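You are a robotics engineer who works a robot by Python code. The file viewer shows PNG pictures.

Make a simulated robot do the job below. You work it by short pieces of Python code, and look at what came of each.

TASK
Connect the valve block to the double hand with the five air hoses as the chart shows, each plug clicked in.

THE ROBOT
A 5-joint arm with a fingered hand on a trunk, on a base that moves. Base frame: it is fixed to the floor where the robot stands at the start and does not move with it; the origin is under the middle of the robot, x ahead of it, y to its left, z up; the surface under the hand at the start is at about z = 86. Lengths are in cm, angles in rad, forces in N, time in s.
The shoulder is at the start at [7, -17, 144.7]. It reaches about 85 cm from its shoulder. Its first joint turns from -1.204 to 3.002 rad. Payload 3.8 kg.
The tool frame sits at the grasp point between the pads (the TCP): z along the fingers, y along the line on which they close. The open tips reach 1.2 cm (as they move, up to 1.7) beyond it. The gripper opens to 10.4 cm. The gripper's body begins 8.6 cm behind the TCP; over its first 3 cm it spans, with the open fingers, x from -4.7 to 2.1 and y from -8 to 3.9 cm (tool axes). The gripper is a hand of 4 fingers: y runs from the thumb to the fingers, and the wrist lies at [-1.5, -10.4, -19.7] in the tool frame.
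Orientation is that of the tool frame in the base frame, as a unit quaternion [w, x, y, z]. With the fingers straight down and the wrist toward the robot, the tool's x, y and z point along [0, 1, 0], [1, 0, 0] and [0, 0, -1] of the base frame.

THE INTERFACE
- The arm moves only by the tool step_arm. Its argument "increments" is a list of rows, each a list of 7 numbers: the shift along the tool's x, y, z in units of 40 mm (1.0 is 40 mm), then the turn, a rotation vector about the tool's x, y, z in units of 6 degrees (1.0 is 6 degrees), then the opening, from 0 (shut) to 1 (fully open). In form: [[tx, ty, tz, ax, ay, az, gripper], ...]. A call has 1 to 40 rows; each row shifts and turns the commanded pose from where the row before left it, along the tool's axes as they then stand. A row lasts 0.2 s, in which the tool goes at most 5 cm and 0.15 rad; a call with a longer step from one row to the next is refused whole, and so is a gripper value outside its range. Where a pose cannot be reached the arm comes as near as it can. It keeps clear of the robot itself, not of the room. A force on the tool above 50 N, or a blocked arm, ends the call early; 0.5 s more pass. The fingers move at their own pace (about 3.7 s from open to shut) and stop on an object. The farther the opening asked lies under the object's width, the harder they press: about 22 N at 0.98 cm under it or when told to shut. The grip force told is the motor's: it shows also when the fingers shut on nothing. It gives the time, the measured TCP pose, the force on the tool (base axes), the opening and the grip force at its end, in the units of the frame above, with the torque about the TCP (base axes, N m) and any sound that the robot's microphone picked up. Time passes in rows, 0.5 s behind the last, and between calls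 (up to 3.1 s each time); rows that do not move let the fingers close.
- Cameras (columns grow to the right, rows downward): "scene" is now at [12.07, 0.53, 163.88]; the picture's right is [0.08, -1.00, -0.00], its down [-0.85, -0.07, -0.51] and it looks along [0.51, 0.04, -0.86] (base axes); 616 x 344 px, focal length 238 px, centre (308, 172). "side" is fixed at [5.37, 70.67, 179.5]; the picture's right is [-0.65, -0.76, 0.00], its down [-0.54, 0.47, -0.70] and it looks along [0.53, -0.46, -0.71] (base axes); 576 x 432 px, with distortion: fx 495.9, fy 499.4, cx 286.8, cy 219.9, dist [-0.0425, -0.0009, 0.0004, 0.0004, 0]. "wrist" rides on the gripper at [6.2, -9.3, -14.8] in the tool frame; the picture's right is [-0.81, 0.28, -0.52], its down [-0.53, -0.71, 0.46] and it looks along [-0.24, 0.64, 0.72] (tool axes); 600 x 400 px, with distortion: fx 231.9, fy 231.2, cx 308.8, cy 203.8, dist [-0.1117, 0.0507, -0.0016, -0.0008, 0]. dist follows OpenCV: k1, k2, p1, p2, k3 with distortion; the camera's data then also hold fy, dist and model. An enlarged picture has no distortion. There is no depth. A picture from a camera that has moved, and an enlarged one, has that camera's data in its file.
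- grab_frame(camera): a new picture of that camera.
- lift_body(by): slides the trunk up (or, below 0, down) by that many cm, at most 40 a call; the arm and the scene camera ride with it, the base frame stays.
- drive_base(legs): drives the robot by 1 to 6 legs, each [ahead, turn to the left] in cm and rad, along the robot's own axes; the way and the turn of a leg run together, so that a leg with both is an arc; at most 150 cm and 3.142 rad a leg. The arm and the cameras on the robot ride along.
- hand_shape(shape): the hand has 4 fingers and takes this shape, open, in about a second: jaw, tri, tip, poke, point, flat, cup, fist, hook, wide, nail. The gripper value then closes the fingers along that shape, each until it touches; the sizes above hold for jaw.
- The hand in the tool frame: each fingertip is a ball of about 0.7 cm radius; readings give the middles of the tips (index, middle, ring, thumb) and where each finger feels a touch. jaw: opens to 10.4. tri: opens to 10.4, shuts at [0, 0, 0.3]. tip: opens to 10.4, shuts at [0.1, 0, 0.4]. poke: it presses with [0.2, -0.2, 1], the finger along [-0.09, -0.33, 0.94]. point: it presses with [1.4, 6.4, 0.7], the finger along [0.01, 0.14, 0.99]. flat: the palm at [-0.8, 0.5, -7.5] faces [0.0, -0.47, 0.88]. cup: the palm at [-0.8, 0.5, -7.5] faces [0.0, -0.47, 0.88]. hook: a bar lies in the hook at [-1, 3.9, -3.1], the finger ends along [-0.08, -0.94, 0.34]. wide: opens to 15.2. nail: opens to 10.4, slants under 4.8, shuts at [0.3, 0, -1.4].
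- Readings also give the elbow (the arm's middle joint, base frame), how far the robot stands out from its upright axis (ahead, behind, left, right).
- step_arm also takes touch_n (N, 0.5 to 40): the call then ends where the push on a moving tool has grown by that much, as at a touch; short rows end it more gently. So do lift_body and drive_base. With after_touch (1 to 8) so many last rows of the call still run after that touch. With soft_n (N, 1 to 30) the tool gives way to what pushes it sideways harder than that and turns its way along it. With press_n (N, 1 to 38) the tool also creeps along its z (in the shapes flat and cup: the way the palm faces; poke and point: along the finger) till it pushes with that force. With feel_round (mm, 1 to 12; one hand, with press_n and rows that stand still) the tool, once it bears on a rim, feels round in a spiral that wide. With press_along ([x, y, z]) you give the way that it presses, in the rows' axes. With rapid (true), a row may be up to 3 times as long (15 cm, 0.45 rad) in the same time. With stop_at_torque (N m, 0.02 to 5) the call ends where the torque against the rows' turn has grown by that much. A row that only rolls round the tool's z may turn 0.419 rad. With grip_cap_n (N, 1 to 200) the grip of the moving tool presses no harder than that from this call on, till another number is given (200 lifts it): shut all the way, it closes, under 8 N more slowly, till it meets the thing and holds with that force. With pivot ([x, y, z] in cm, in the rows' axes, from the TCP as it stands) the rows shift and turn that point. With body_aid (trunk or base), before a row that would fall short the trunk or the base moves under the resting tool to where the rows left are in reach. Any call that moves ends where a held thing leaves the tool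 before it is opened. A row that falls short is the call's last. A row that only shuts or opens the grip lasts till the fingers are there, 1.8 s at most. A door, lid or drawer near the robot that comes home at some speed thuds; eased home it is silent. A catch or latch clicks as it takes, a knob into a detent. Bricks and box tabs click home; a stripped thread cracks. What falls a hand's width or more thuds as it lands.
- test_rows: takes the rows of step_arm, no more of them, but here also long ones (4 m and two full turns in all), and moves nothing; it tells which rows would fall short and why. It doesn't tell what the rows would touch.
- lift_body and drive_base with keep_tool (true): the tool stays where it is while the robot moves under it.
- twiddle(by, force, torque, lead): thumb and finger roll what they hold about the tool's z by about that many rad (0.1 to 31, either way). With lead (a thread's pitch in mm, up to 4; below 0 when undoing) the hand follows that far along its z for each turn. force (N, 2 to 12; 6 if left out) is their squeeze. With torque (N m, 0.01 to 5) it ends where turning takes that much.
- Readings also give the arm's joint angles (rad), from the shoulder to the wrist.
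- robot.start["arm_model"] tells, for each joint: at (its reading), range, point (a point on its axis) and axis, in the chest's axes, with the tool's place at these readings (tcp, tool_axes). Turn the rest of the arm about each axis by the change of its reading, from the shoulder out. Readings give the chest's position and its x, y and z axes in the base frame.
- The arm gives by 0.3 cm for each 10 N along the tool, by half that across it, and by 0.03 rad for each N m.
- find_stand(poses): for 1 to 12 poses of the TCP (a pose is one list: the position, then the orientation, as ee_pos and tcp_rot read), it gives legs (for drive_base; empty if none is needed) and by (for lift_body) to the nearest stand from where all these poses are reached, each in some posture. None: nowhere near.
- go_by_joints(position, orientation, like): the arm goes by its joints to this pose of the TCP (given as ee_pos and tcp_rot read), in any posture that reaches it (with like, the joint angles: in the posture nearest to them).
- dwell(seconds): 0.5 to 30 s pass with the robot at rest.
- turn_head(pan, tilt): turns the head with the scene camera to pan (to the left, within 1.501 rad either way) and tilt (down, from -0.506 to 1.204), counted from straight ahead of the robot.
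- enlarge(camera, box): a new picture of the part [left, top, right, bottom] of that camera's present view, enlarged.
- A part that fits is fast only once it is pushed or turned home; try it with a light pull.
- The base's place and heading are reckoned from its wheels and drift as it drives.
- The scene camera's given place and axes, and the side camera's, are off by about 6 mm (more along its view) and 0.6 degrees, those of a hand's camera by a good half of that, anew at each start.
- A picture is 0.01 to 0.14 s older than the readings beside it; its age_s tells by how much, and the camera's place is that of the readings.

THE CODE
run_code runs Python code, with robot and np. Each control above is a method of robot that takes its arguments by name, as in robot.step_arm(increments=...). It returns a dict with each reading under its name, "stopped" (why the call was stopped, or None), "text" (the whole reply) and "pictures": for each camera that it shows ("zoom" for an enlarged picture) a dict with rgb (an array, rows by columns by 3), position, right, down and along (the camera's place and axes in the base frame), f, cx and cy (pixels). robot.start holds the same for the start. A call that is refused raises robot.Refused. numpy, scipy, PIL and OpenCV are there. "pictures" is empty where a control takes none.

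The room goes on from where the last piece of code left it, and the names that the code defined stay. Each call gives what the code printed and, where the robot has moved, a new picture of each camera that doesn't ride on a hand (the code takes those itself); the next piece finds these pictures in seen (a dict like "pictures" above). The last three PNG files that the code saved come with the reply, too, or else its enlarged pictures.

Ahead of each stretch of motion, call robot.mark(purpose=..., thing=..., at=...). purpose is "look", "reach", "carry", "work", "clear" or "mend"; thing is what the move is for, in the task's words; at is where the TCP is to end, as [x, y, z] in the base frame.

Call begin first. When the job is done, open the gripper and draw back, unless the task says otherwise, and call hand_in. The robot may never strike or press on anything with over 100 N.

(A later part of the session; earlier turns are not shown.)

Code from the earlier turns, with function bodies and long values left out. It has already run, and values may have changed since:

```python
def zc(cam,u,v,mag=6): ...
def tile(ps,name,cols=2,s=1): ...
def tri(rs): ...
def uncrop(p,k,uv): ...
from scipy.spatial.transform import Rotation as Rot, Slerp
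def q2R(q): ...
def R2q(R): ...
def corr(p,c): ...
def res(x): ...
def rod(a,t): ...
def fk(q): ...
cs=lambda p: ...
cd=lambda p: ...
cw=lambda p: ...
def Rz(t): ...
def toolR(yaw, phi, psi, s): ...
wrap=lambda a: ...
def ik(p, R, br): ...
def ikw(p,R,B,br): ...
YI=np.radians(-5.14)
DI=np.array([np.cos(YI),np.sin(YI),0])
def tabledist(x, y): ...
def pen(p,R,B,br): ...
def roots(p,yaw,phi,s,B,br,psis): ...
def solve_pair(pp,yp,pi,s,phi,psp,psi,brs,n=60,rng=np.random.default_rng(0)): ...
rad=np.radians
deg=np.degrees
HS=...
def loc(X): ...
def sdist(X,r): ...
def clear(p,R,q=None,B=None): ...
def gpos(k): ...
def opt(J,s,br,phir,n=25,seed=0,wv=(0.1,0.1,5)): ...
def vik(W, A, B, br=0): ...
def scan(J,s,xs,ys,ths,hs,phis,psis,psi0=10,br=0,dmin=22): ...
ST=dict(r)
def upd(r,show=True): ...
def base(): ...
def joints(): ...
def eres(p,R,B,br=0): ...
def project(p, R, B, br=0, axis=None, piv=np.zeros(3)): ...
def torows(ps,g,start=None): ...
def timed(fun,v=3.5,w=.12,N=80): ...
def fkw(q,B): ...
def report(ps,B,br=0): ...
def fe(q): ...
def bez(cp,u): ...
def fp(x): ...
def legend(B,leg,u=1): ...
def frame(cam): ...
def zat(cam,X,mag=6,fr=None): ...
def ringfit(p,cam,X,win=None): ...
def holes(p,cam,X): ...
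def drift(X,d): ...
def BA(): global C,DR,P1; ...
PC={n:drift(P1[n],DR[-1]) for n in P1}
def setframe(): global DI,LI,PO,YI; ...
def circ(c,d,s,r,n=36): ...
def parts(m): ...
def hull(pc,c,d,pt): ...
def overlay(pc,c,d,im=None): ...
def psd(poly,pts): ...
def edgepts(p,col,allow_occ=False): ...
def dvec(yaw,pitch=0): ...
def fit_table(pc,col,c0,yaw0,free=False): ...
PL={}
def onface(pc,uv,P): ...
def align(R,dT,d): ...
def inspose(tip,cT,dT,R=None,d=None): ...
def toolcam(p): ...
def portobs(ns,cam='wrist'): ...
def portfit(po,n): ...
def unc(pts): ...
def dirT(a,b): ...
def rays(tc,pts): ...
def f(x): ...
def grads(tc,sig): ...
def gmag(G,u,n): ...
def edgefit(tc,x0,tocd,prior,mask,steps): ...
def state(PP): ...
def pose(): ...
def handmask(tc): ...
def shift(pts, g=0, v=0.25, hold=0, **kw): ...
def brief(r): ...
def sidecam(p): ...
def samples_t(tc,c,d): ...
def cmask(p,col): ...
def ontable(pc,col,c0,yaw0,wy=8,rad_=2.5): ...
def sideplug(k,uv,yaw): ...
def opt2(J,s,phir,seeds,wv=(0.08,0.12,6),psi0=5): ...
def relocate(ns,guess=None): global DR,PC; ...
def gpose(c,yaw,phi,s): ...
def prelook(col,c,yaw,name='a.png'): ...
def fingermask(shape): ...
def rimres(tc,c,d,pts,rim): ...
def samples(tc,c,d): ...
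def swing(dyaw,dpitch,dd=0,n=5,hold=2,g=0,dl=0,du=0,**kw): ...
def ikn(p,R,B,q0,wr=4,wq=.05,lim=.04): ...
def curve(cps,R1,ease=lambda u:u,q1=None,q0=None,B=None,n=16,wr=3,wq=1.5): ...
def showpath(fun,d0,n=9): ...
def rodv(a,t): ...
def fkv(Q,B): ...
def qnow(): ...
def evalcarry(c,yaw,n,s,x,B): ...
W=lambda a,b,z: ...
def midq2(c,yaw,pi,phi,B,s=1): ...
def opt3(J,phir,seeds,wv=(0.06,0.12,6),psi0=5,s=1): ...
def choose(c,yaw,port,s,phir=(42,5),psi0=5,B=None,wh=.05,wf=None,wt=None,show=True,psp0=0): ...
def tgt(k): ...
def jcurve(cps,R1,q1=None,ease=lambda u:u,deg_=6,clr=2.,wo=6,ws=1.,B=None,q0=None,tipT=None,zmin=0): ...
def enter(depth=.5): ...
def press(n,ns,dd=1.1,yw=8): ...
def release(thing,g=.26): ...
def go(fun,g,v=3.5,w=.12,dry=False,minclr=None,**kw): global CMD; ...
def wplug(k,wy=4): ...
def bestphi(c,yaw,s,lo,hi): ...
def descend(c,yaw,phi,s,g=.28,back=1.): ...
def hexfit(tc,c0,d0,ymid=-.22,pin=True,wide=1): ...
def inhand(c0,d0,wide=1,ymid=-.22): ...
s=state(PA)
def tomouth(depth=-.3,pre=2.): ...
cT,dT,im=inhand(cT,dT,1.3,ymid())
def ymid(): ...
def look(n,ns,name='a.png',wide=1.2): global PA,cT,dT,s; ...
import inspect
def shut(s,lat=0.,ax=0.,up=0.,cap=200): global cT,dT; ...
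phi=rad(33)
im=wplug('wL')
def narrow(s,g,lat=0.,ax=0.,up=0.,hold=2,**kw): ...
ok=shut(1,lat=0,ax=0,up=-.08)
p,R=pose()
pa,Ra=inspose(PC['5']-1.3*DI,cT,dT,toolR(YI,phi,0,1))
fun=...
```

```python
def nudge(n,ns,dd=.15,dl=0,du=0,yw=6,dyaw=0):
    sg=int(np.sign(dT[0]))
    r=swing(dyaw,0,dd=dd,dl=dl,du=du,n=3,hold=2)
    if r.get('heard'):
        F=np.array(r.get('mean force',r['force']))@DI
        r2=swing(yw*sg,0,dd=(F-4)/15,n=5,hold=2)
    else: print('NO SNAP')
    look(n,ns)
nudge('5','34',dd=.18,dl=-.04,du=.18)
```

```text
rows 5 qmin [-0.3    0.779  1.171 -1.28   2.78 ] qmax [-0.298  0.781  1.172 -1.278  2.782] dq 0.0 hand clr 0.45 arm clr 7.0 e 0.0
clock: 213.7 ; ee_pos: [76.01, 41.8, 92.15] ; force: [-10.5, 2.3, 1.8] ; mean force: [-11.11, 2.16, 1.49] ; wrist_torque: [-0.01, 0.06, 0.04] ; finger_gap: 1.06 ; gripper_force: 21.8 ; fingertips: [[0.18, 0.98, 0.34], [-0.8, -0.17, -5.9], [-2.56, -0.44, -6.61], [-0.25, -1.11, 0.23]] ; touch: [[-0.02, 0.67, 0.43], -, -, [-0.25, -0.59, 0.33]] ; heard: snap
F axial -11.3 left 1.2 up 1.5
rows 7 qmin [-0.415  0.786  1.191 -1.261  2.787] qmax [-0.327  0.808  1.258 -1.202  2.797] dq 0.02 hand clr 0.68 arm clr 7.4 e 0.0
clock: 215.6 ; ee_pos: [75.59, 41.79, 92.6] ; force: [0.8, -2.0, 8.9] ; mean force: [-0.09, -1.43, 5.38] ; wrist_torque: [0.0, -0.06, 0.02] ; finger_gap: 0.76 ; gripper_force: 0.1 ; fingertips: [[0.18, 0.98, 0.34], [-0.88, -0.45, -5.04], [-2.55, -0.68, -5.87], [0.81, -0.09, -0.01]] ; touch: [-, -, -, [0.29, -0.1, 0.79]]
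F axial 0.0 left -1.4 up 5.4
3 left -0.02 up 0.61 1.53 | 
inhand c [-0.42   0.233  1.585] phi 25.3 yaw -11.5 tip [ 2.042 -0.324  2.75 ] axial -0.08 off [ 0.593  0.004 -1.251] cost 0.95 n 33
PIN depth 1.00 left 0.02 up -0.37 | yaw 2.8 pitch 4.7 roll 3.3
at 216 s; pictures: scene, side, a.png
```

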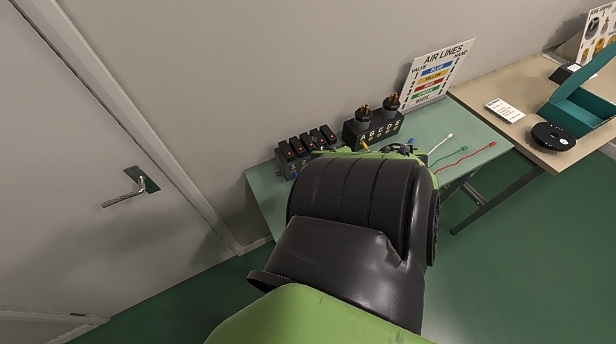

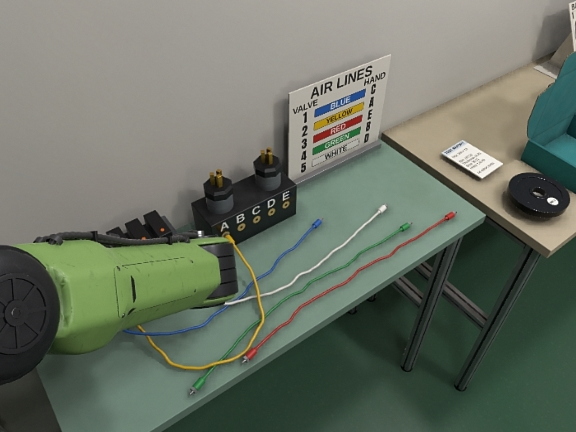

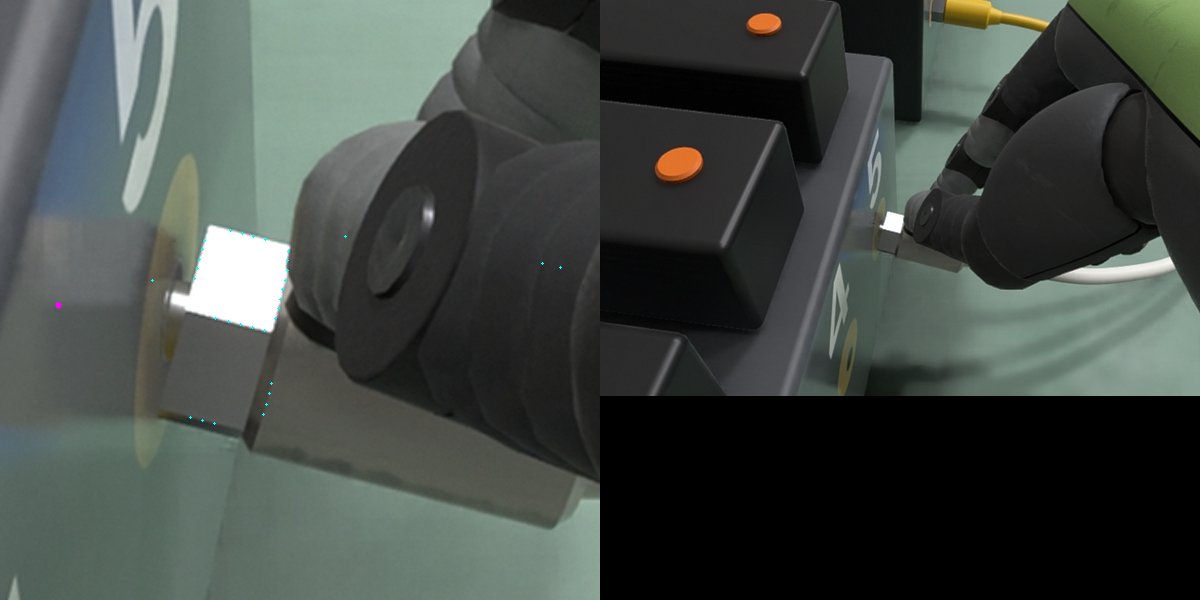

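```python
p,R=pose()
robot.mark(purpose='clear',thing='white hose, plug in valve port 5',at=(p+[-1,0,2]).round(1).tolist())
a=R.T@(np.array([0,0,.5])-.1*DI)/4;b=R.T@(np.array([0,0,.8])-.5*DI)/4
r=upd(robot.step_arm(increments=[[*map(float,a),0,0,0,.26],[*map(float,a),0,0,0,.26],[*map(float,b),0,0,0,.26]]),False);brief(r)
X=PC['5']-1.5*DI
im1=sideplug('gL',(202,384),108);im2=sideplug('rL',(251,354),99)
tile([zat('wrist',X),zc('wrist',290,235,2.5)],'a.png',2,1)
tile([im1,im2,zc('side',215,340,3)],'b.png',3,1)
```

```text
clock: 216.8 ; ee_pos: [75.49, 41.89, 92.98] ; force: [0.2, 0.3, -0.5] ; wrist_torque: [-0.01, 0.07, 0.0] ; finger_gap: 2.8 ; gripper_force: 0.1 ; fingertips: [[-0.01, 2.05, 0.45], [-0.86, -0.38, -4.72], [-2.54, -0.7, -5.64], [-0.06, -2.22, 0.42]] ; out of reach, approached as far as the arm can: row 3 (row 3: the arm can't take that pose from this posture; short by 1.2 cm and 0.017 rad)
g [51.248 53.05  86.7  ] yaw 104.3 cost 1.80 n 108
r [49.729 41.084 86.7  ] yaw 98.8 cost 1.56 n 99
at 217 s; pictures: scene, side, a.png, b.png
```

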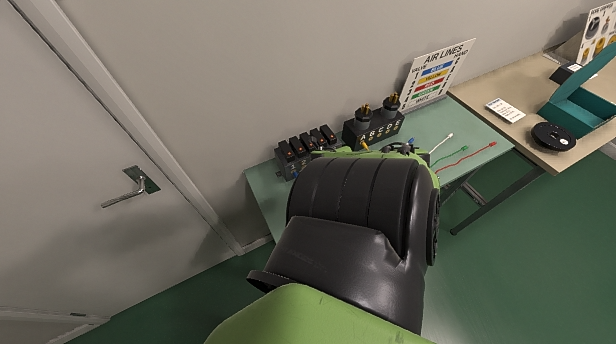

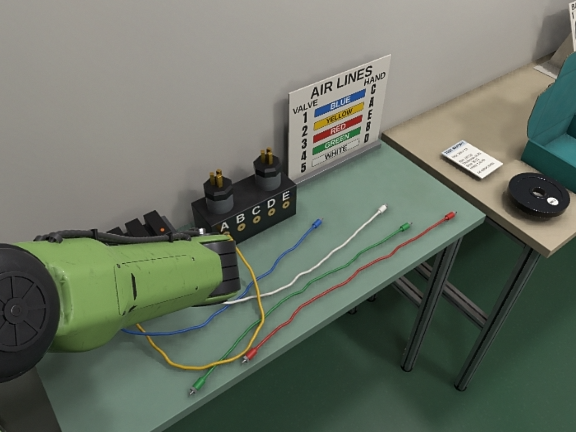

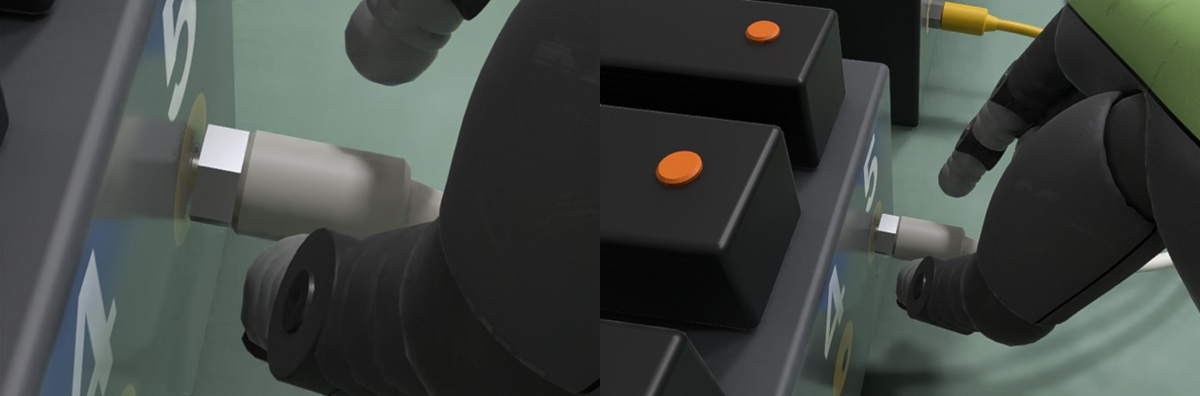

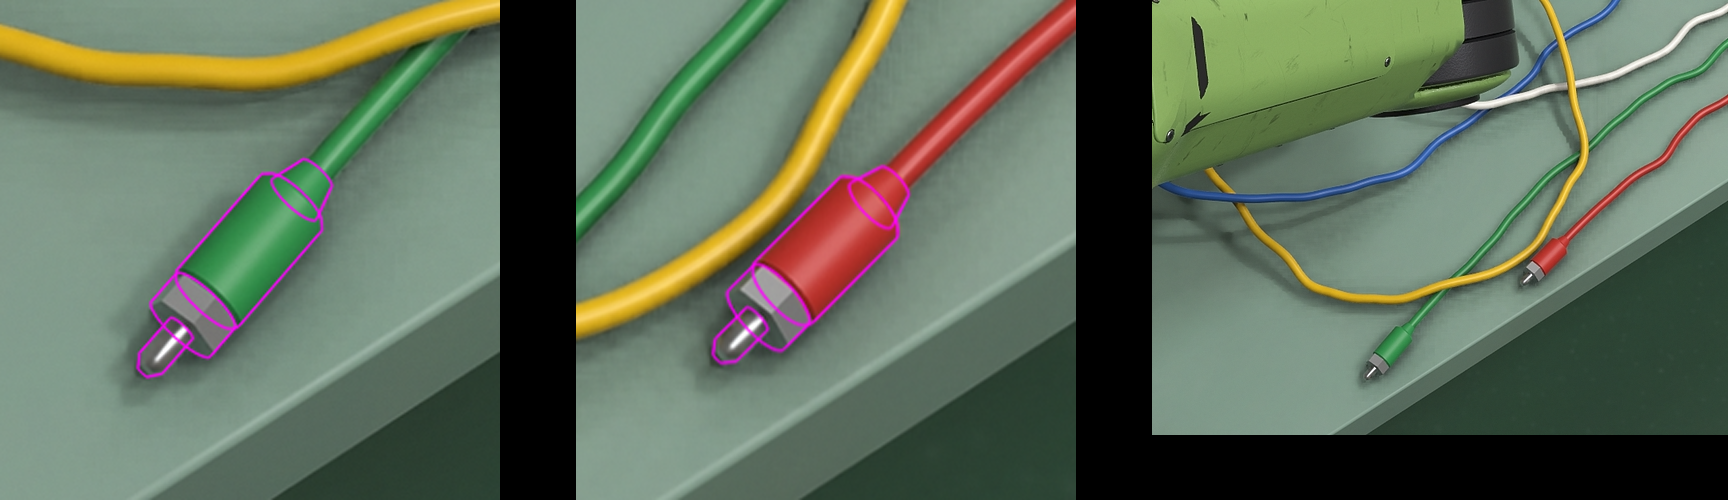

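```python
print(ST['text'][-420:])
print(robot.test_rows(increments=[[0,0,0,0,0,0,.26]])['text'])
for k,n in (('gL','4'),('rL','3')):
    c,yaw=PL[k];print(k,loc(c),deg(yaw))
    x=choose(c,yaw,PC[n],1,(31,5),wh=.3)
    x=choose(c,yaw,PC[n],1,(31,5),wh=5)
print(base())
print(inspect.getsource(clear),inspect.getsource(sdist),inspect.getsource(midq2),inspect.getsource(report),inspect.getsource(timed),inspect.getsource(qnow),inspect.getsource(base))
```

```text
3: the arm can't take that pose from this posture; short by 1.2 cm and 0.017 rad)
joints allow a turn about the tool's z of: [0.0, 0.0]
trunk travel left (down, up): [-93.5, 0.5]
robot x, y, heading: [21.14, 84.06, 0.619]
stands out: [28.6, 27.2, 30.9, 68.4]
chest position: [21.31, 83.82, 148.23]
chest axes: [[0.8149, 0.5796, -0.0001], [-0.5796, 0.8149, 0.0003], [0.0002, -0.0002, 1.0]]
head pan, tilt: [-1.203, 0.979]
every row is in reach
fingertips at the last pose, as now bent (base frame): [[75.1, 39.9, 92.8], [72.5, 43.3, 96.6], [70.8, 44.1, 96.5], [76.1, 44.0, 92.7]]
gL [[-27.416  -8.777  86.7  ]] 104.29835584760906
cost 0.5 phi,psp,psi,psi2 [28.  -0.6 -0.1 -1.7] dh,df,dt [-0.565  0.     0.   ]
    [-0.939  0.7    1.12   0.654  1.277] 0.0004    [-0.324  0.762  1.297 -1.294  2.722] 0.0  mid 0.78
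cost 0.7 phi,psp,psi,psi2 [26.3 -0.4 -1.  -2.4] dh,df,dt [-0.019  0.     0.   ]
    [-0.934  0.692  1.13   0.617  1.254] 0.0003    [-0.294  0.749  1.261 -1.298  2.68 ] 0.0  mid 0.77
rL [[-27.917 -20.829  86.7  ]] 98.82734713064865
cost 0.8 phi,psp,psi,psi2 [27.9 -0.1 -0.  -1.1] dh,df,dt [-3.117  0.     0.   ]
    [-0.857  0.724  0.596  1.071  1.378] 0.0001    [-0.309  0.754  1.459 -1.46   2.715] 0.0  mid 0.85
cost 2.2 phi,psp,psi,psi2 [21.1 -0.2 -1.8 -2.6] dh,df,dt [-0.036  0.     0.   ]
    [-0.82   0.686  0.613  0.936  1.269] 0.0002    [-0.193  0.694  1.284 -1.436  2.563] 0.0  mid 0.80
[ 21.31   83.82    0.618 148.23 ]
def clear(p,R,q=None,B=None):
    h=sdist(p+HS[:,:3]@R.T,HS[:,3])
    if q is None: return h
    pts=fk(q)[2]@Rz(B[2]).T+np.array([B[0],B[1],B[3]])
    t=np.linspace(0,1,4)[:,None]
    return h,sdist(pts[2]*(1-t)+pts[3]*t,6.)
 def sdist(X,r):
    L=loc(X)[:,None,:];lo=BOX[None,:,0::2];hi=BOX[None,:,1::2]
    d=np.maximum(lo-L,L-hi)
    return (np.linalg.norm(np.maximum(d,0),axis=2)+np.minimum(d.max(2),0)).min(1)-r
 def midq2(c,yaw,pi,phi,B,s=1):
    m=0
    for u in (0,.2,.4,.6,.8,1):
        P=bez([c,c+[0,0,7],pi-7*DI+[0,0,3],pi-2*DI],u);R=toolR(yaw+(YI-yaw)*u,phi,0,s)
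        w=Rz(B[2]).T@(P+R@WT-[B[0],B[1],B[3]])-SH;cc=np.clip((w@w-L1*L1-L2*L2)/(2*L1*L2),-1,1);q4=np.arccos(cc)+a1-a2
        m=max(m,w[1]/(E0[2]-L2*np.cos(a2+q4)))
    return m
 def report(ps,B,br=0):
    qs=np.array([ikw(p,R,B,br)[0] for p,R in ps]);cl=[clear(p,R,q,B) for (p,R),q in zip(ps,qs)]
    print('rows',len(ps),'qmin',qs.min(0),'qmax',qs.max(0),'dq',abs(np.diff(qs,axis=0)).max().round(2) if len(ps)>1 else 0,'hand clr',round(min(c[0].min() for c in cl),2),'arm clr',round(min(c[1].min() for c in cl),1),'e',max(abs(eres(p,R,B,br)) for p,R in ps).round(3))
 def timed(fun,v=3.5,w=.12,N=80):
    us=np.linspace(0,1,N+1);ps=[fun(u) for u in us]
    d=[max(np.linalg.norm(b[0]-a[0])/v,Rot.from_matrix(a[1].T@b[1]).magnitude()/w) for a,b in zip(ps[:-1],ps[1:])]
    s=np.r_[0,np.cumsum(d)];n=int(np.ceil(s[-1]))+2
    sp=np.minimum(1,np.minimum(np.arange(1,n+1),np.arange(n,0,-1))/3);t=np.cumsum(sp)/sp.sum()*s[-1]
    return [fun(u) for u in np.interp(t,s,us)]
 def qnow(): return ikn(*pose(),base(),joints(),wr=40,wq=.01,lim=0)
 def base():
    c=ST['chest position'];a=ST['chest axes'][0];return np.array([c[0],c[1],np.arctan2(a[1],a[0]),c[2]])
at 217 s; pictures: scene, side
```

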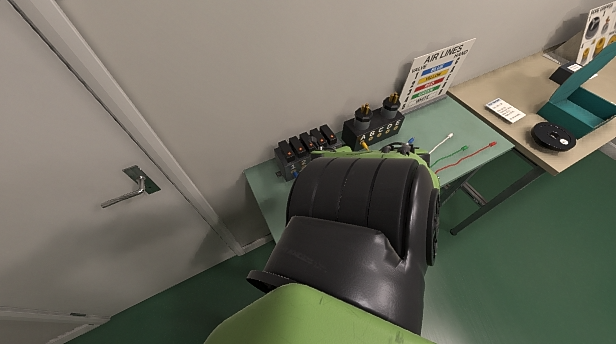

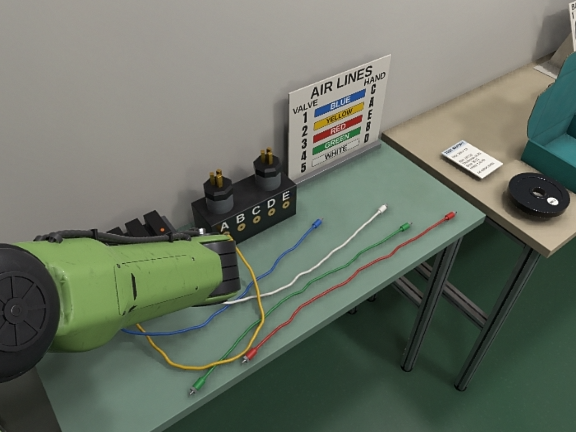

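```python
c,yaw=PL['gL']
print(HS)
for a in (26,28,30,32):
    pg,Rg=gpose(c,yaw,rad(a),1)
    D=Rz(rad(-12))@DI
    pa,Ra=inspose(PC['4']+1.2*DI,np.array([0,-.1,.5]),dirT(rad(a-3),0),toolR(YI,rad(a),0,1),d=D);o2=ikw(pa,Ra,base(),0)
    print(a,deg(np.arcsin(Rg[2,1])).round(1),'|',deg(np.arcsin(Ra[2,1])).round(1),o2[0],clear(pa,Ra).round(1))
phi=rad(28)
p,R=pose()
pe=c-2.*dvec(yaw)+[0,0,4.5]
fun=jcurve([p+[-1,0,4],W(-12,-17,98),W(-24,-13,96),pe],toolR(yaw,phi,0,1),clr=2.5,wo=4,zmin=91,ease=lambda u:np.clip((u-.05)/.9,0,1))
showpath(fun,dirT(phi,0),13)
```

```text
[[  0.1    2.8   -1.2    0.85]
 [  0.4    3.9   -3.7    0.9 ]
 [  1.     2.8   -9.     1.3 ]
 [ -1.2    3.3   -4.7    0.9 ]
 [ -1.     1.    -3.     0.9 ]
 [ -2.6    0.5   -3.8    0.9 ]
 [ -2.9    2.6   -4.8    0.9 ]
 [ -3.4    2.3   -9.     1.3 ]
 [  0.    -3.2   -1.3    1.1 ]
 [  0.2   -4.    -4.5    1.4 ]
 [  0.3   -4.    -8.     2.1 ]
 [ -3.2   -3.   -11.     1.8 ]
 [ -1.5   -6.5  -14.5    4.  ]
 [  6.4  -10.   -15.5    2.4 ]
 [ -1.5  -10.4  -19.7    5.5 ]]
26 0.4 | 5.4 [-0.223  0.73   1.235 -1.416  2.618] [1.8 2.6 4.4 4.3 3.  4.7 5.7 7.6 0.4 1.  2.2 7.1 4.9 5.2 6.9]
28 3.1 | 4.0 [-0.252  0.735  1.259 -1.388  2.665] [1.9 2.8 4.8 4.5 3.1 4.8 5.9 7.8 0.5 1.1 2.5 7.4 5.4 5.6 7.4]
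30 6.7 | 2.4 [-0.28   0.741  1.28  -1.357  2.715] [1.9 2.9 5.1 4.6 3.2 4.9 6.  8.  0.6 1.3 2.7 7.6 5.8 5.9 7.9]
32 12.9 | 0.7 [-0.309  0.747  1.3   -1.324  2.766] [2.  3.1 5.5 4.8 3.4 5.  6.2 8.3 0.6 1.5 3.  7.9 6.3 6.4 8.4]
[ -2.3 -18.   92.7] [-0.42  0.82  1.28 -1.22  2.81] [-14.   3.   4.] 1.3
[ -3.1 -18.   94. ] [-0.69  0.95  1.42 -0.95  2.91] [ 2.  3. -1.] 2.5
[ -3.8 -18.   94.6] [-0.88  1.07  1.42 -0.63  2.95] [15.  1. -7.] 2.4
[ -4.7 -17.9  94.7] [-0.98  1.15  1.33 -0.27  2.94] [ 27.  -0. -15.] 2.6
[ -6.  -17.7  95.2] [-1.01  1.16  1.19  0.08  2.86] [ 38.   1. -22.] 2.9
[ -8.3 -17.3  95.9] [-1.    1.13  1.06  0.39  2.72] [ 48.   5. -27.] 4.3
[-11.4 -16.6  96.4] [-0.98  1.08  0.98  0.62  2.53] [ 59.  10. -27.] 6.8
[-15.  -15.5  96.1] [-0.97  1.02  0.95  0.76  2.31] [ 70.  14. -24.] 8.9
[-18.4 -14.4  95.4] [-0.98  0.97  0.97  0.83  2.08] [ 81.  15. -19.] 8.5
[-21.4 -13.4  94.6] [-1.01  0.94  1.02  0.83  1.87] [ 91.  13. -13.] 7.9
[-23.7 -12.4  93.7] [-1.03  0.91  1.07  0.82  1.68] [99. 10. -9.] 7.3
[-25.5 -11.5  92.7] [-1.03  0.87  1.1   0.8   1.53] [105.   7.  -5.] 6.5
[-26.8 -10.7  91.2] [-1.02  0.82  1.14  0.75  1.39] [108.   4.  -2.] 5.2
at 217 s; pictures: none, as the robot has not moved
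```

```python
phi=rad(27)
fun=jcurve([p+[-1,0,4.5],W(-12,-17,98.5),W(-24,-13,96),pe],toolR(yaw,phi,0,1),clr=2.7,wo=4,zmin=91,ease=lambda u:np.clip((u-.05)/.9,0,1))
robot.mark(purpose='reach',thing='green hose, valve-side plug',at=(c+[0,0,.4]).round(1).tolist())
r=go(fun,.27,v=2.6,w=.11,minclr=1.2)
im=wplug('gL');tile([im,frame('wrist')],'a.png',2,1.2)
tile([zat('side',PC['4']-3*DI,4),zat('scene',PC['4'],4)],'b.png',2,1.2)
```

```text
25 would fall short: row 16, 23 (row 16: the arm can't take that pose from this posture; short by 1.2 cm and 0.052 rad; another postu
27 would fall short: row 13, 14, 15, 16, 17, 18, 20, 22, 24 (row 13: the arm can't take that pose from this posture; short by 1.2 cm 
30 would fall short: row 13, 15, 16, 17, 18, 19, 20, 21, 23, 26 (row 13: the arm can't take that pose from this posture; short by 0.8
33 would fall short: row 15, 17, 18, 19, 20, 21, 23, 25, 27, 30 (row 15: the arm can't take that pose from this posture; short by 0.9
37 would fall short: row 16, 18, 20, 21, 22, 23, 24, 25, 27, 30 (row 16: the arm can't take that pose from this posture; short by 0.8
rows 41 qmin [-1.036  0.826  0.889 -1.204  1.388] qmax [-0.445  1.164  1.437  0.878  2.957] dq 0.1 hand clr 1.46 arm clr 9.5 e 0.001
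Traceback (most recent call last):
  File "code117", line 4, in <module>
    r=go(fun,.27,v=2.6,w=.11,minclr=1.2)
  File "code86", line 12, in go
    if 'every row' not in t or dry or (minclr is not None and cl<minclr): raise RuntimeError('not run')
                                                                          ^^^^^^^^^^^^^^^^^^^^^^^^^^^^^
RuntimeError: not run
at 217 s; pictures: scene, side
```

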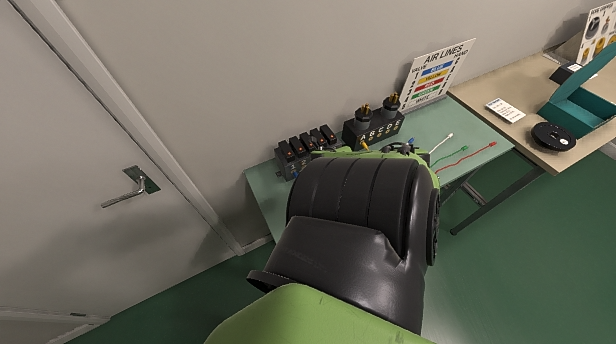

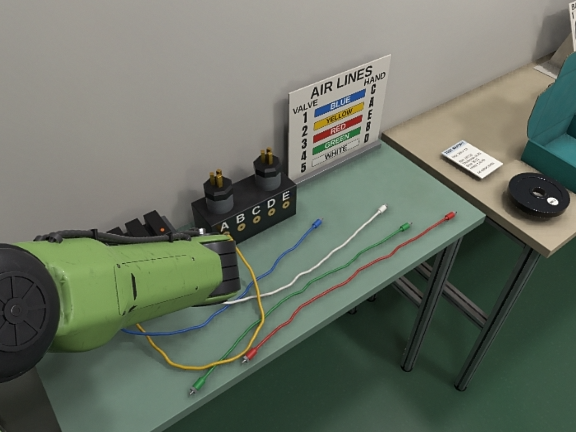

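```python
def tst(fun,v=2.6,w=.11,g=.27):
    ps=timed(fun,v,w);t=robot.test_rows(increments=torows(ps,g,start=fun(0)))['text'];print(len(ps),t[:110].replace('\n',' '));return t,ps
for q2m,zz,wo in ((1.08,97,4),(1.08,96,2.5),(1.12,96,4),(1.02,96,3)):
    Q2MAX=q2m
    fun=jcurve([p+[-1,0,3.5],W(-12,-17,zz),W(-24,-13,zz-2.5),pe],toolR(yaw,phi,0,1),clr=2.5,wo=wo,zmin=90.5,ease=lambda u:np.clip((u-.05)/.9,0,1))
    t,ps=tst(fun)
    print(t.split('\n')[-1], (ps[-1][0]+np.array(ST['fingertips'])@ps[-1][1].T).round(1).tolist())
showpath(fun,dirT(phi,0),13)
```

```text
24 would fall short: row 16, 19, 21, 23 (row 16: the arm can't take that pose from this posture; short by 2.1 cm 
fingertips at the last pose, as now bent (base frame): [[53.6, 52.2, 91.0], [52.4, 48.2, 95.0], [52.7, 46.4, 94.9], [49.5, 50.8, 91.2]] [[53.6, 52.0, 90.7], [52.5, 48.0, 94.8], [52.8, 46.1, 94.7], [49.6, 50.6, 90.9]]
24 would fall short: row 16 (row 16: the arm can't take that pose from this posture; short by 1.1 cm and 0.052 ra
fingertips at the last pose, as now bent (base frame): [[53.6, 52.1, 90.9], [52.5, 48.2, 94.9], [52.7, 46.3, 94.9], [49.6, 50.7, 91.2]] [[53.6, 52.0, 90.7], [52.5, 48.0, 94.8], [52.8, 46.1, 94.7], [49.6, 50.6, 90.9]]
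24 would fall short: row 15, 17, 19, 20, 21, 22, 23 (row 15: the arm can't take that pose from this posture; shor
fingertips at the last pose, as now bent (base frame): [[53.6, 52.1, 91.0], [52.5, 48.2, 95.0], [52.8, 46.3, 94.9], [49.6, 50.7, 91.2]] [[53.6, 52.0, 90.7], [52.5, 48.0, 94.8], [52.8, 46.1, 94.7], [49.6, 50.6, 90.9]]
25 would fall short: row 17, 22, 24 (row 17: the arm is stretched; short by 1.9 cm and 0.105 rad; another posture
fingertips at the last pose, as now bent (base frame): [[53.6, 52.2, 90.9], [52.4, 48.2, 94.9], [52.7, 46.4, 94.9], [49.5, 50.8, 91.2]] [[53.6, 52.0, 90.7], [52.5, 48.0, 94.8], [52.8, 46.1, 94.7], [49.6, 50.6, 90.9]]
[ -2.3 -18.   92.7] [-0.42  0.82  1.28 -1.22  2.81] [-14.   4.   4.] 1.3
[ -3.1 -18.   93.5] [-0.71  0.95  1.4  -0.86  2.9 ] [ 4.  4. -3.] 2.4
[ -3.9 -17.8  93.2] [-0.85  1.03  1.31 -0.42  2.96] [ 16.   5. -14.] 2.4
[ -4.7 -18.   93.6] [-0.87  1.04  1.13  0.03  2.93] [ 25.   8. -23.] 2.7
[ -6.5 -18.   94.6] [-0.83  1.    0.92  0.43  2.81] [ 34.  14. -29.] 3.8
[ -9.4 -17.3  95.3] [-0.78  0.94  0.77  0.73  2.63] [ 44.  21. -28.] 5.7
[-12.6 -16.   95.2] [-0.75  0.89  0.7   0.91  2.41] [ 56.  25. -23.] 7.6
[-15.7 -14.8  94.6] [-0.77  0.86  0.71  0.98  2.19] [ 69.  24. -16.] 7.5
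[-18.6 -14.1  93.8] [-0.83  0.85  0.79  0.97  1.98] [ 81.  20. -11.] 7.2
[-21.2 -13.4  93.2] [-0.91  0.85  0.9   0.91  1.79] [91. 15. -8.] 6.8
[-23.7 -12.6  92.6] [-0.97  0.85  1.01  0.85  1.63] [98. 11. -6.] 6.4
[-25.5 -11.5  92. ] [-1.01  0.84  1.08  0.8   1.5 ] [104.   8.  -4.] 5.9
[-26.8 -10.7  91.2] [-1.03  0.83  1.15  0.73  1.39] [108.   4.  -3.] 5.2
at 217 s; pictures: scene, side
```

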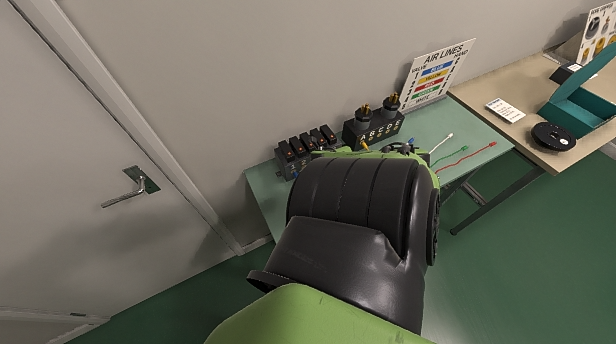

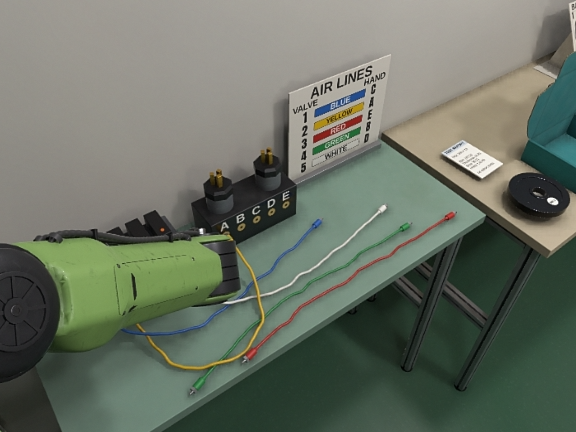

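```python
print(joints(),qnow(),fkw(joints(),base())[0],fkw(qnow(),base())[0],pose()[0])
print(deg(Rot.from_matrix(fkw(joints(),base())[1]@pose()[1].T).as_rotvec()),deg(Rot.from_matrix(fkw(qnow(),base())[1]@pose()[1].T).as_rotvec()))
Q2MAX=1.12
fun=jcurve([p+[-1,0,4.5],W(-12,-17,98),W(-24,-13,95),pe],toolR(yaw,phi,0,1),clr=2.6,wo=4,zmin=91,ease=lambda u:np.clip((u-.05)/.9,0,1),q0=joints())
t,ps=tst(fun)
```

```text
[-0.428  0.82   1.295 -1.23   2.813] [-0.425  0.818  1.285 -1.222  2.809] [75.512 41.89  92.919] [75.488 41.741 92.748] [75.488 41.745 92.741]
[ 0.064 -0.068 -0.022] [ 0.108  0.064 -0.02 ]
25 every row is in reach fingertips at the last pose, as now bent (base frame): [[53.6, 52.0, 90.8], [52.4, 48.0,
at 217 s; pictures: scene, side
```

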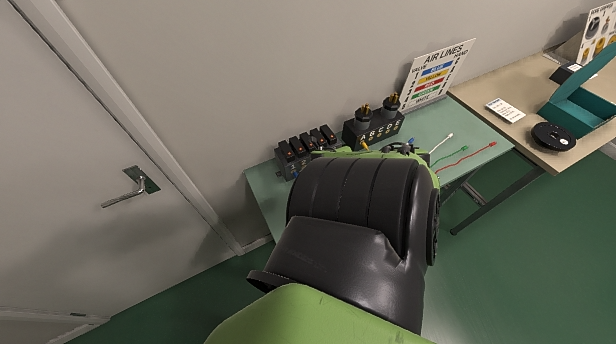

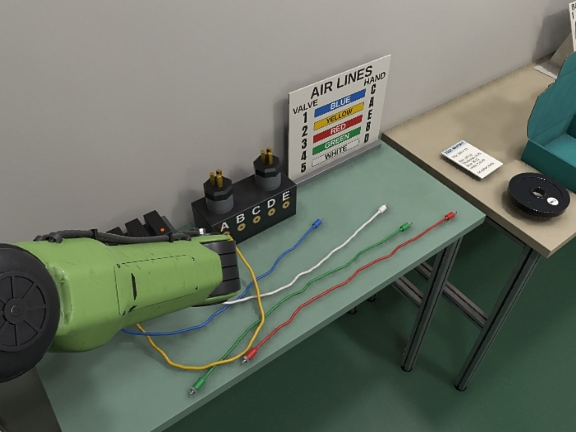

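```python
robot.mark(purpose='reach',thing='green hose, valve-side plug',at=(c+[0,0,.4]).round(1).tolist())
r=go(fun,.27,v=2.6,w=.11,minclr=1.2)
im=wplug('gL');tile([im,frame('wrist')],'a.png',2,1.2)
tile([zat('side',PC['4']-3*DI,4),zat('scene',PC['4'],4)],'b.png',2,1.2)
```

```text
rows 25 qmin [-1.031  0.826  0.841 -1.2    1.388] qmax [-0.461  1.138  1.439  0.898  2.957] dq 0.18 hand clr 1.54 arm clr 9.9 e 0.001
clock: 222.2 ; ee_pos: [51.59, 51.27, 91.09] ; force: [0.0, -1.1, 0.4] ; wrist_torque: [0.01, 0.0, -0.01] ; finger_gap: 2.86 ; gripper_force: 0.1 ; fingertips: [[-0.01, 2.05, 0.45], [-0.86, -0.38, -4.72], [-2.54, -0.7, -5.64], [-0.06, -2.22, 0.42]]
err [-0.119 -0.021 -0.135] [ 0.012 -0.571  0.477]
g [51.317 52.848 86.7  ] yaw 105.1 cost 1.02 n 90
was [51.248 53.05  86.7  ] 104.3
at 222 s; pictures: scene, side, a.png, b.png
```

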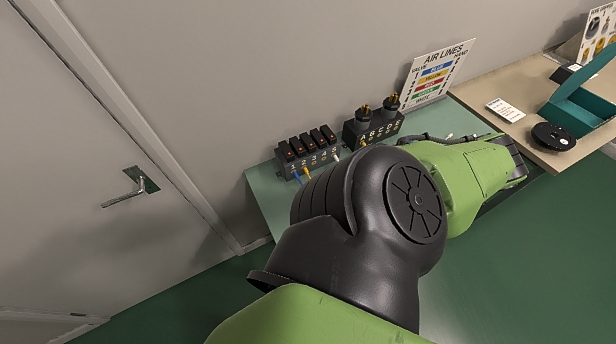

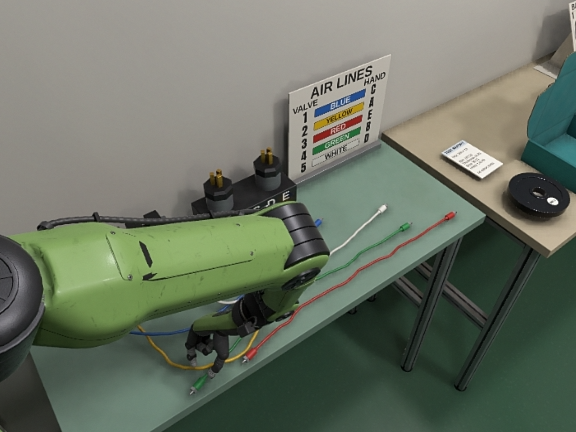

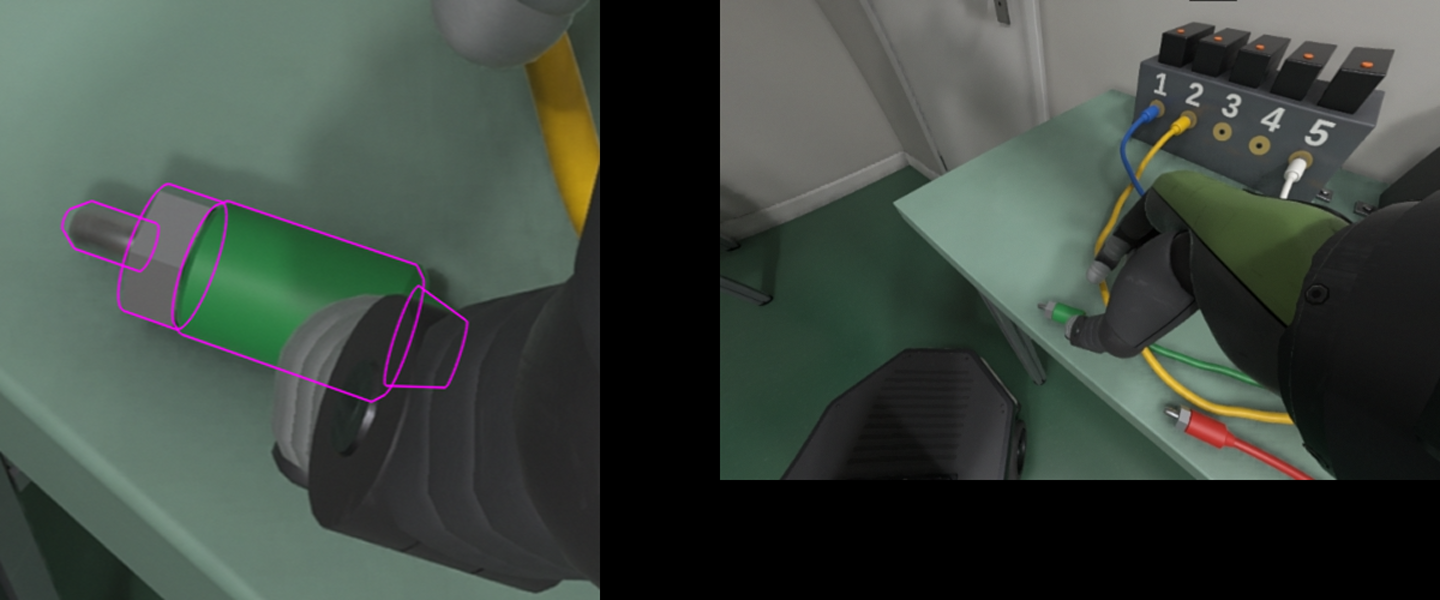

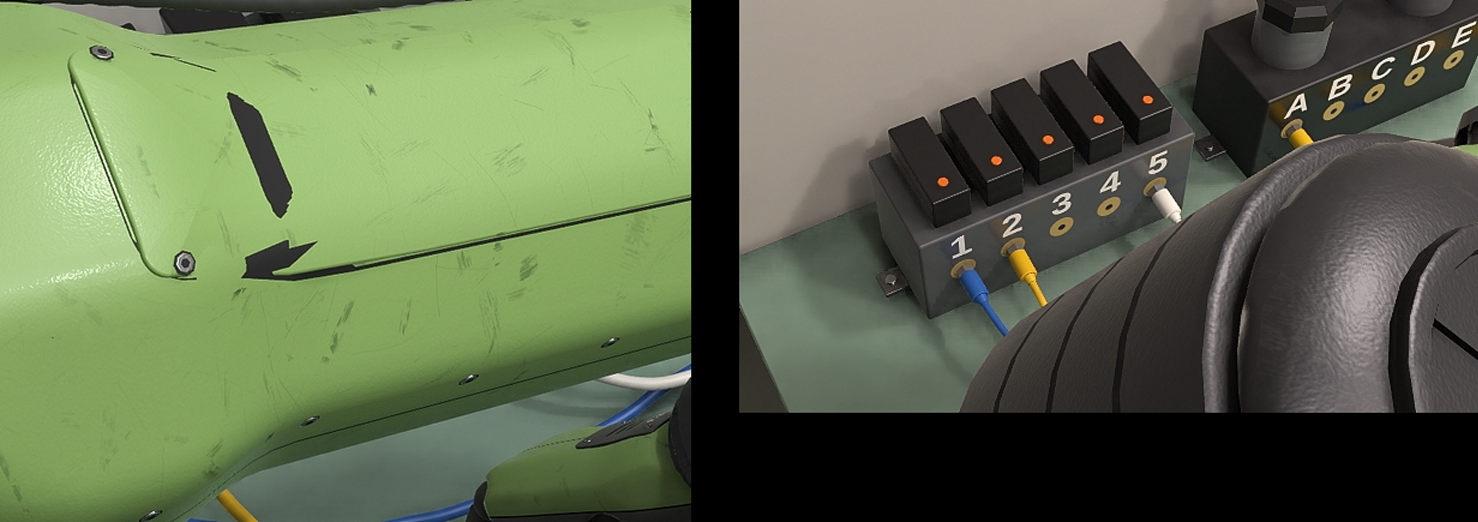

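```python
c,yaw=PL['gL']
for a in (24,25,26,27,28):
    pg,Rg=gpose(c,yaw,rad(a),1);print(a,deg(np.arcsin(Rg[2,1])).round(1))
phi=rad(26)
r=descend(c,yaw,phi,1,g=.27,back=.3)
print(deg(np.arcsin(pose()[1][2,1])),pose()[0])
cc,yy=prelook('g',c,yaw)
```

```text
24 -0.7
25 0.4
26 1.7
27 3.2
28 4.8
rows 12 qmin [-1.024  0.682  1.08   0.667  1.221] qmax [-0.91   0.815  1.148  0.735  1.366] dq 0.02 hand clr 0.67 arm clr 11.9 e 0.001
clock: 225.3 ; ee_pos: [51.54, 52.79, 87.19] ; force: [0.5, 0.3, 0.4] ; wrist_torque: [0.0, 0.03, -0.03] ; finger_gap: 2.88 ; gripper_force: 0.2 ; fingertips: [[-0.01, 2.05, 0.45], [-0.86, -0.38, -4.72], [-2.54, -0.7, -5.64], [0.15, -2.12, 0.33]] ; touch: [-, -, -, [-0.47, -2.39, 1.15]] ; stopped in row 12: the force on the tool changed by as much as was asked; the commanded pose now lies on the row's line, as far along as the tool got
err [0.066 0.045 0.439] [ 0.388  0.813 -0.004]
1.5639444051302496 [51.567 52.746 87.27 ]
plug [51.439 52.945 86.631] yaw 104.8 tool [-0.083 -0.089  0.67 ] dyaw 0.3 axial -0.03 lat -0.06 up 0.36 cost 0.51
at 225 s; pictures: scene, side, a.png
```

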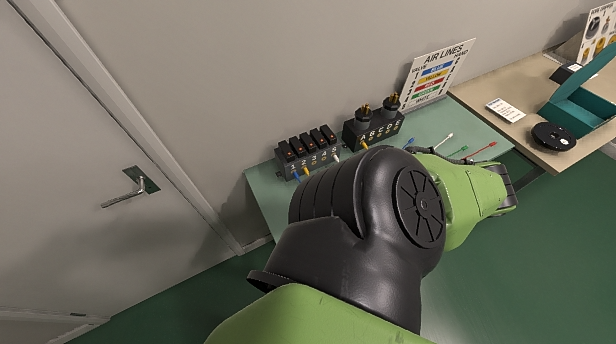

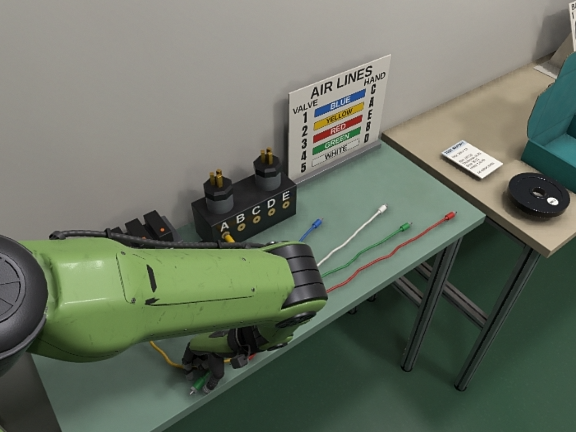

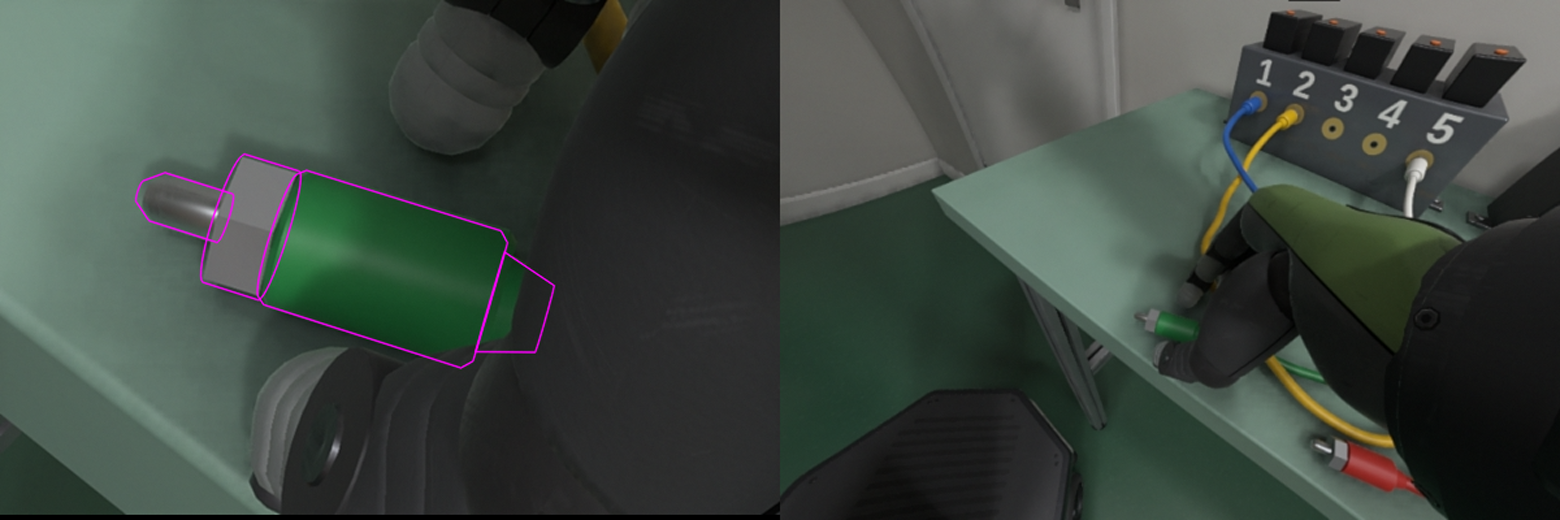

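```python
r=narrow(1,.19,lat=0,ax=.0,up=-.17)
print(pose()[0])
cc,yy=prelook('g',cc,yy)
```

```text
clock: 227.0 ; ee_pos: [51.43, 52.79, 87.25] ; force: [-0.3, -0.6, 3.4] ; mean force: [0.42, -0.86, 2.99] ; wrist_torque: [0.0, 0.06, 0.01] ; finger_gap: 1.92 ; gripper_force: 2.2 ; fingertips: [[0.06, 1.34, 0.3], [-0.87, -0.4, -5.29], [-2.47, -0.65, -6.13], [0.11, -1.43, 0.16]] ; touch: [[0.07, 0.68, 0.41], -, -, [-0.37, -1.23, 0.87]]
[51.462 52.69  87.091]
plug [51.285 52.746 86.986] yaw 102.7 tool [ 0.045 -0.159  0.134] dyaw 2.2 axial 0.09 lat 0.01 up -0.17 cost 0.62
at 227 s; pictures: scene, side, a.png
```

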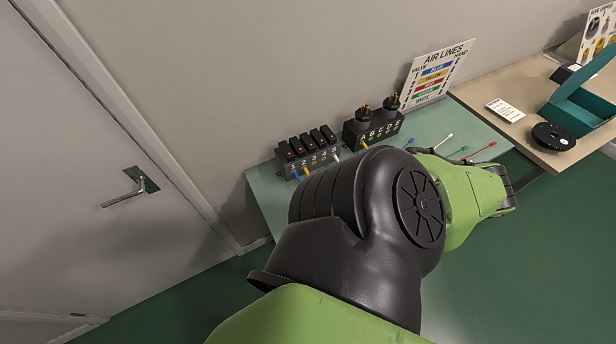

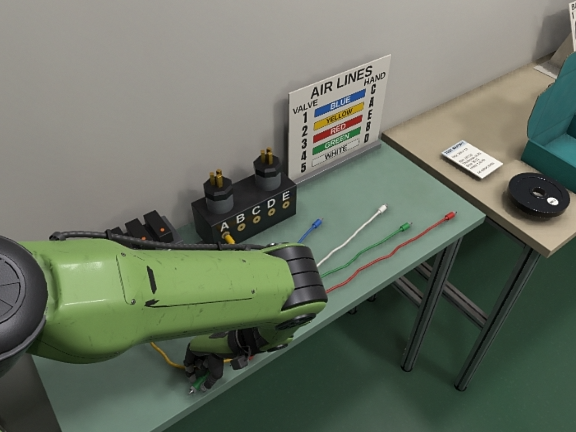

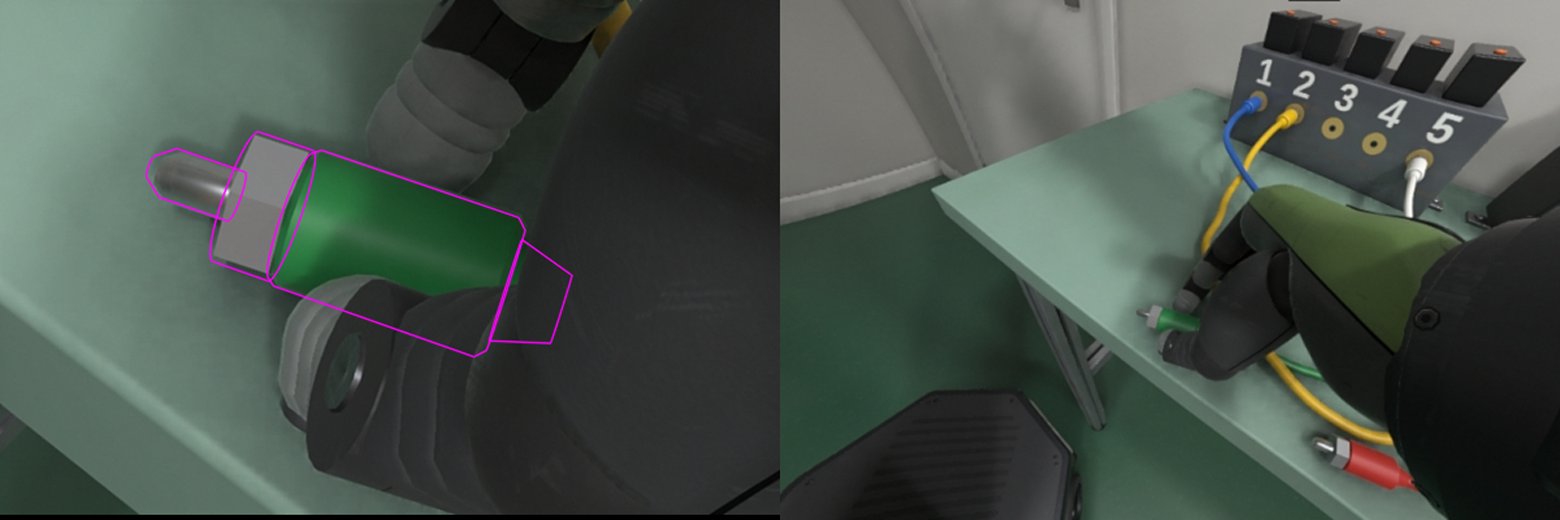

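```python
ok=shut(1,lat=0.05,ax=0,up=.02);print(ok)
p,R=pose()
pm=W(-30.5,-11,96)
for ym in (95,85,75):
    Rm=toolR(rad(ym),phi,0,1)
    fun=jcurve([p+[0,0,3],W(-28.5,-9.5,93),pm],Rm,clr=2.2,wo=4,tipT=cT+2.78*dT,ease=lambda u:np.clip((u-.15)/.85,0,1))
    showpath(fun,dT,5);tst(fun,1.5,.1,0)
```

```text
clock: 228.0 ; ee_pos: [51.52, 52.9, 87.21] ; force: [-0.2, 0.5, 2.7] ; mean force: [-0.43, -0.12, 3.13] ; wrist_torque: [0.0, 0.04, 0.01] ; finger_gap: 1.31 ; gripper_force: 21.7 ; fingertips: [[0.15, 0.98, 0.24], [-0.84, -0.29, -5.75], [-2.51, -0.38, -6.5], [0.11, -1.16, 0.19]] ; touch: [[0.09, 0.69, 0.41], -, -, [0.08, -0.67, 0.3]]
inhand c [ 0.066 -0.211  0.105] phi 25.8 yaw -1.7 tip [ 2.567 -0.293  1.316] axial 0.12 off [-0.07  -0.005  0.145] cost 0.59 n 76
True
[-27.1  -9.   87.2] [-0.92  0.69  1.09  0.66  1.24] [107.   1.   2.] 1.1
[-27.3  -9.1  89.4] [-0.97  0.75  1.13  0.71  1.32] [108.   4.   0.] 3.3
[-28.   -9.4  91.5] [-1.02  0.79  1.14  0.79  1.39] [109.   9.  -1.] 5.5
[-29.1 -10.1  93.7] [-1.06  0.82  1.12  0.9   1.47] [109.  14.  -3.] 7.7
[-30.5 -11.   95.9] [-1.11  0.85  1.1   1.01  1.53] [110.  18.  -5.] 9.6
9 every row is in reach fingertips at the last pose, as now bent (base frame): [[49.0, 51.7, 95.5], [49.6, 46.7,
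[-27.1  -9.   87.2] [-0.92  0.69  1.09  0.66  1.24] [107.   1.   2.] 1.1
[-27.3  -9.1  89.4] [-0.97  0.75  1.13  0.71  1.33] [107.   5.  -0.] 3.4
[-28.   -9.4  91.5] [-1.02  0.79  1.14  0.78  1.45] [106.  10.  -3.] 5.5
[-29.1 -10.1  93.7] [-1.07  0.82  1.12  0.89  1.56] [105.  16.  -6.] 7.5
[-30.5 -11.   95.9] [-1.11  0.84  1.1   0.98  1.66] [102.  21. -10.] 9.3
9 every row is in reach fingertips at the last pose, as now bent (base frame): [[49.0, 51.6, 95.4], [49.5, 46.5,
[-27.1  -9.   87.2] [-0.92  0.69  1.09  0.66  1.24] [107.   1.   2.] 1.1
[-27.3  -9.1  89.4] [-0.98  0.75  1.13  0.7   1.35] [107.   5.  -1.] 3.4
[-28.   -9.4  91.5] [-1.02  0.79  1.14  0.77  1.5 ] [104.  12.  -5.] 5.4
[-29.1 -10.1  93.7] [-1.07  0.81  1.12  0.87  1.66] [99. 19. -9.] 7.3
[-30.5 -11.   95.8] [-1.11  0.84  1.1   0.97  1.79] [ 95.  24. -15.] 9.0
9 every row is in reach fingertips at the last pose, as now bent (base frame): [[49.0, 51.5, 95.3], [49.4, 46.2,
at 228 s; pictures: scene, side, a.png
```

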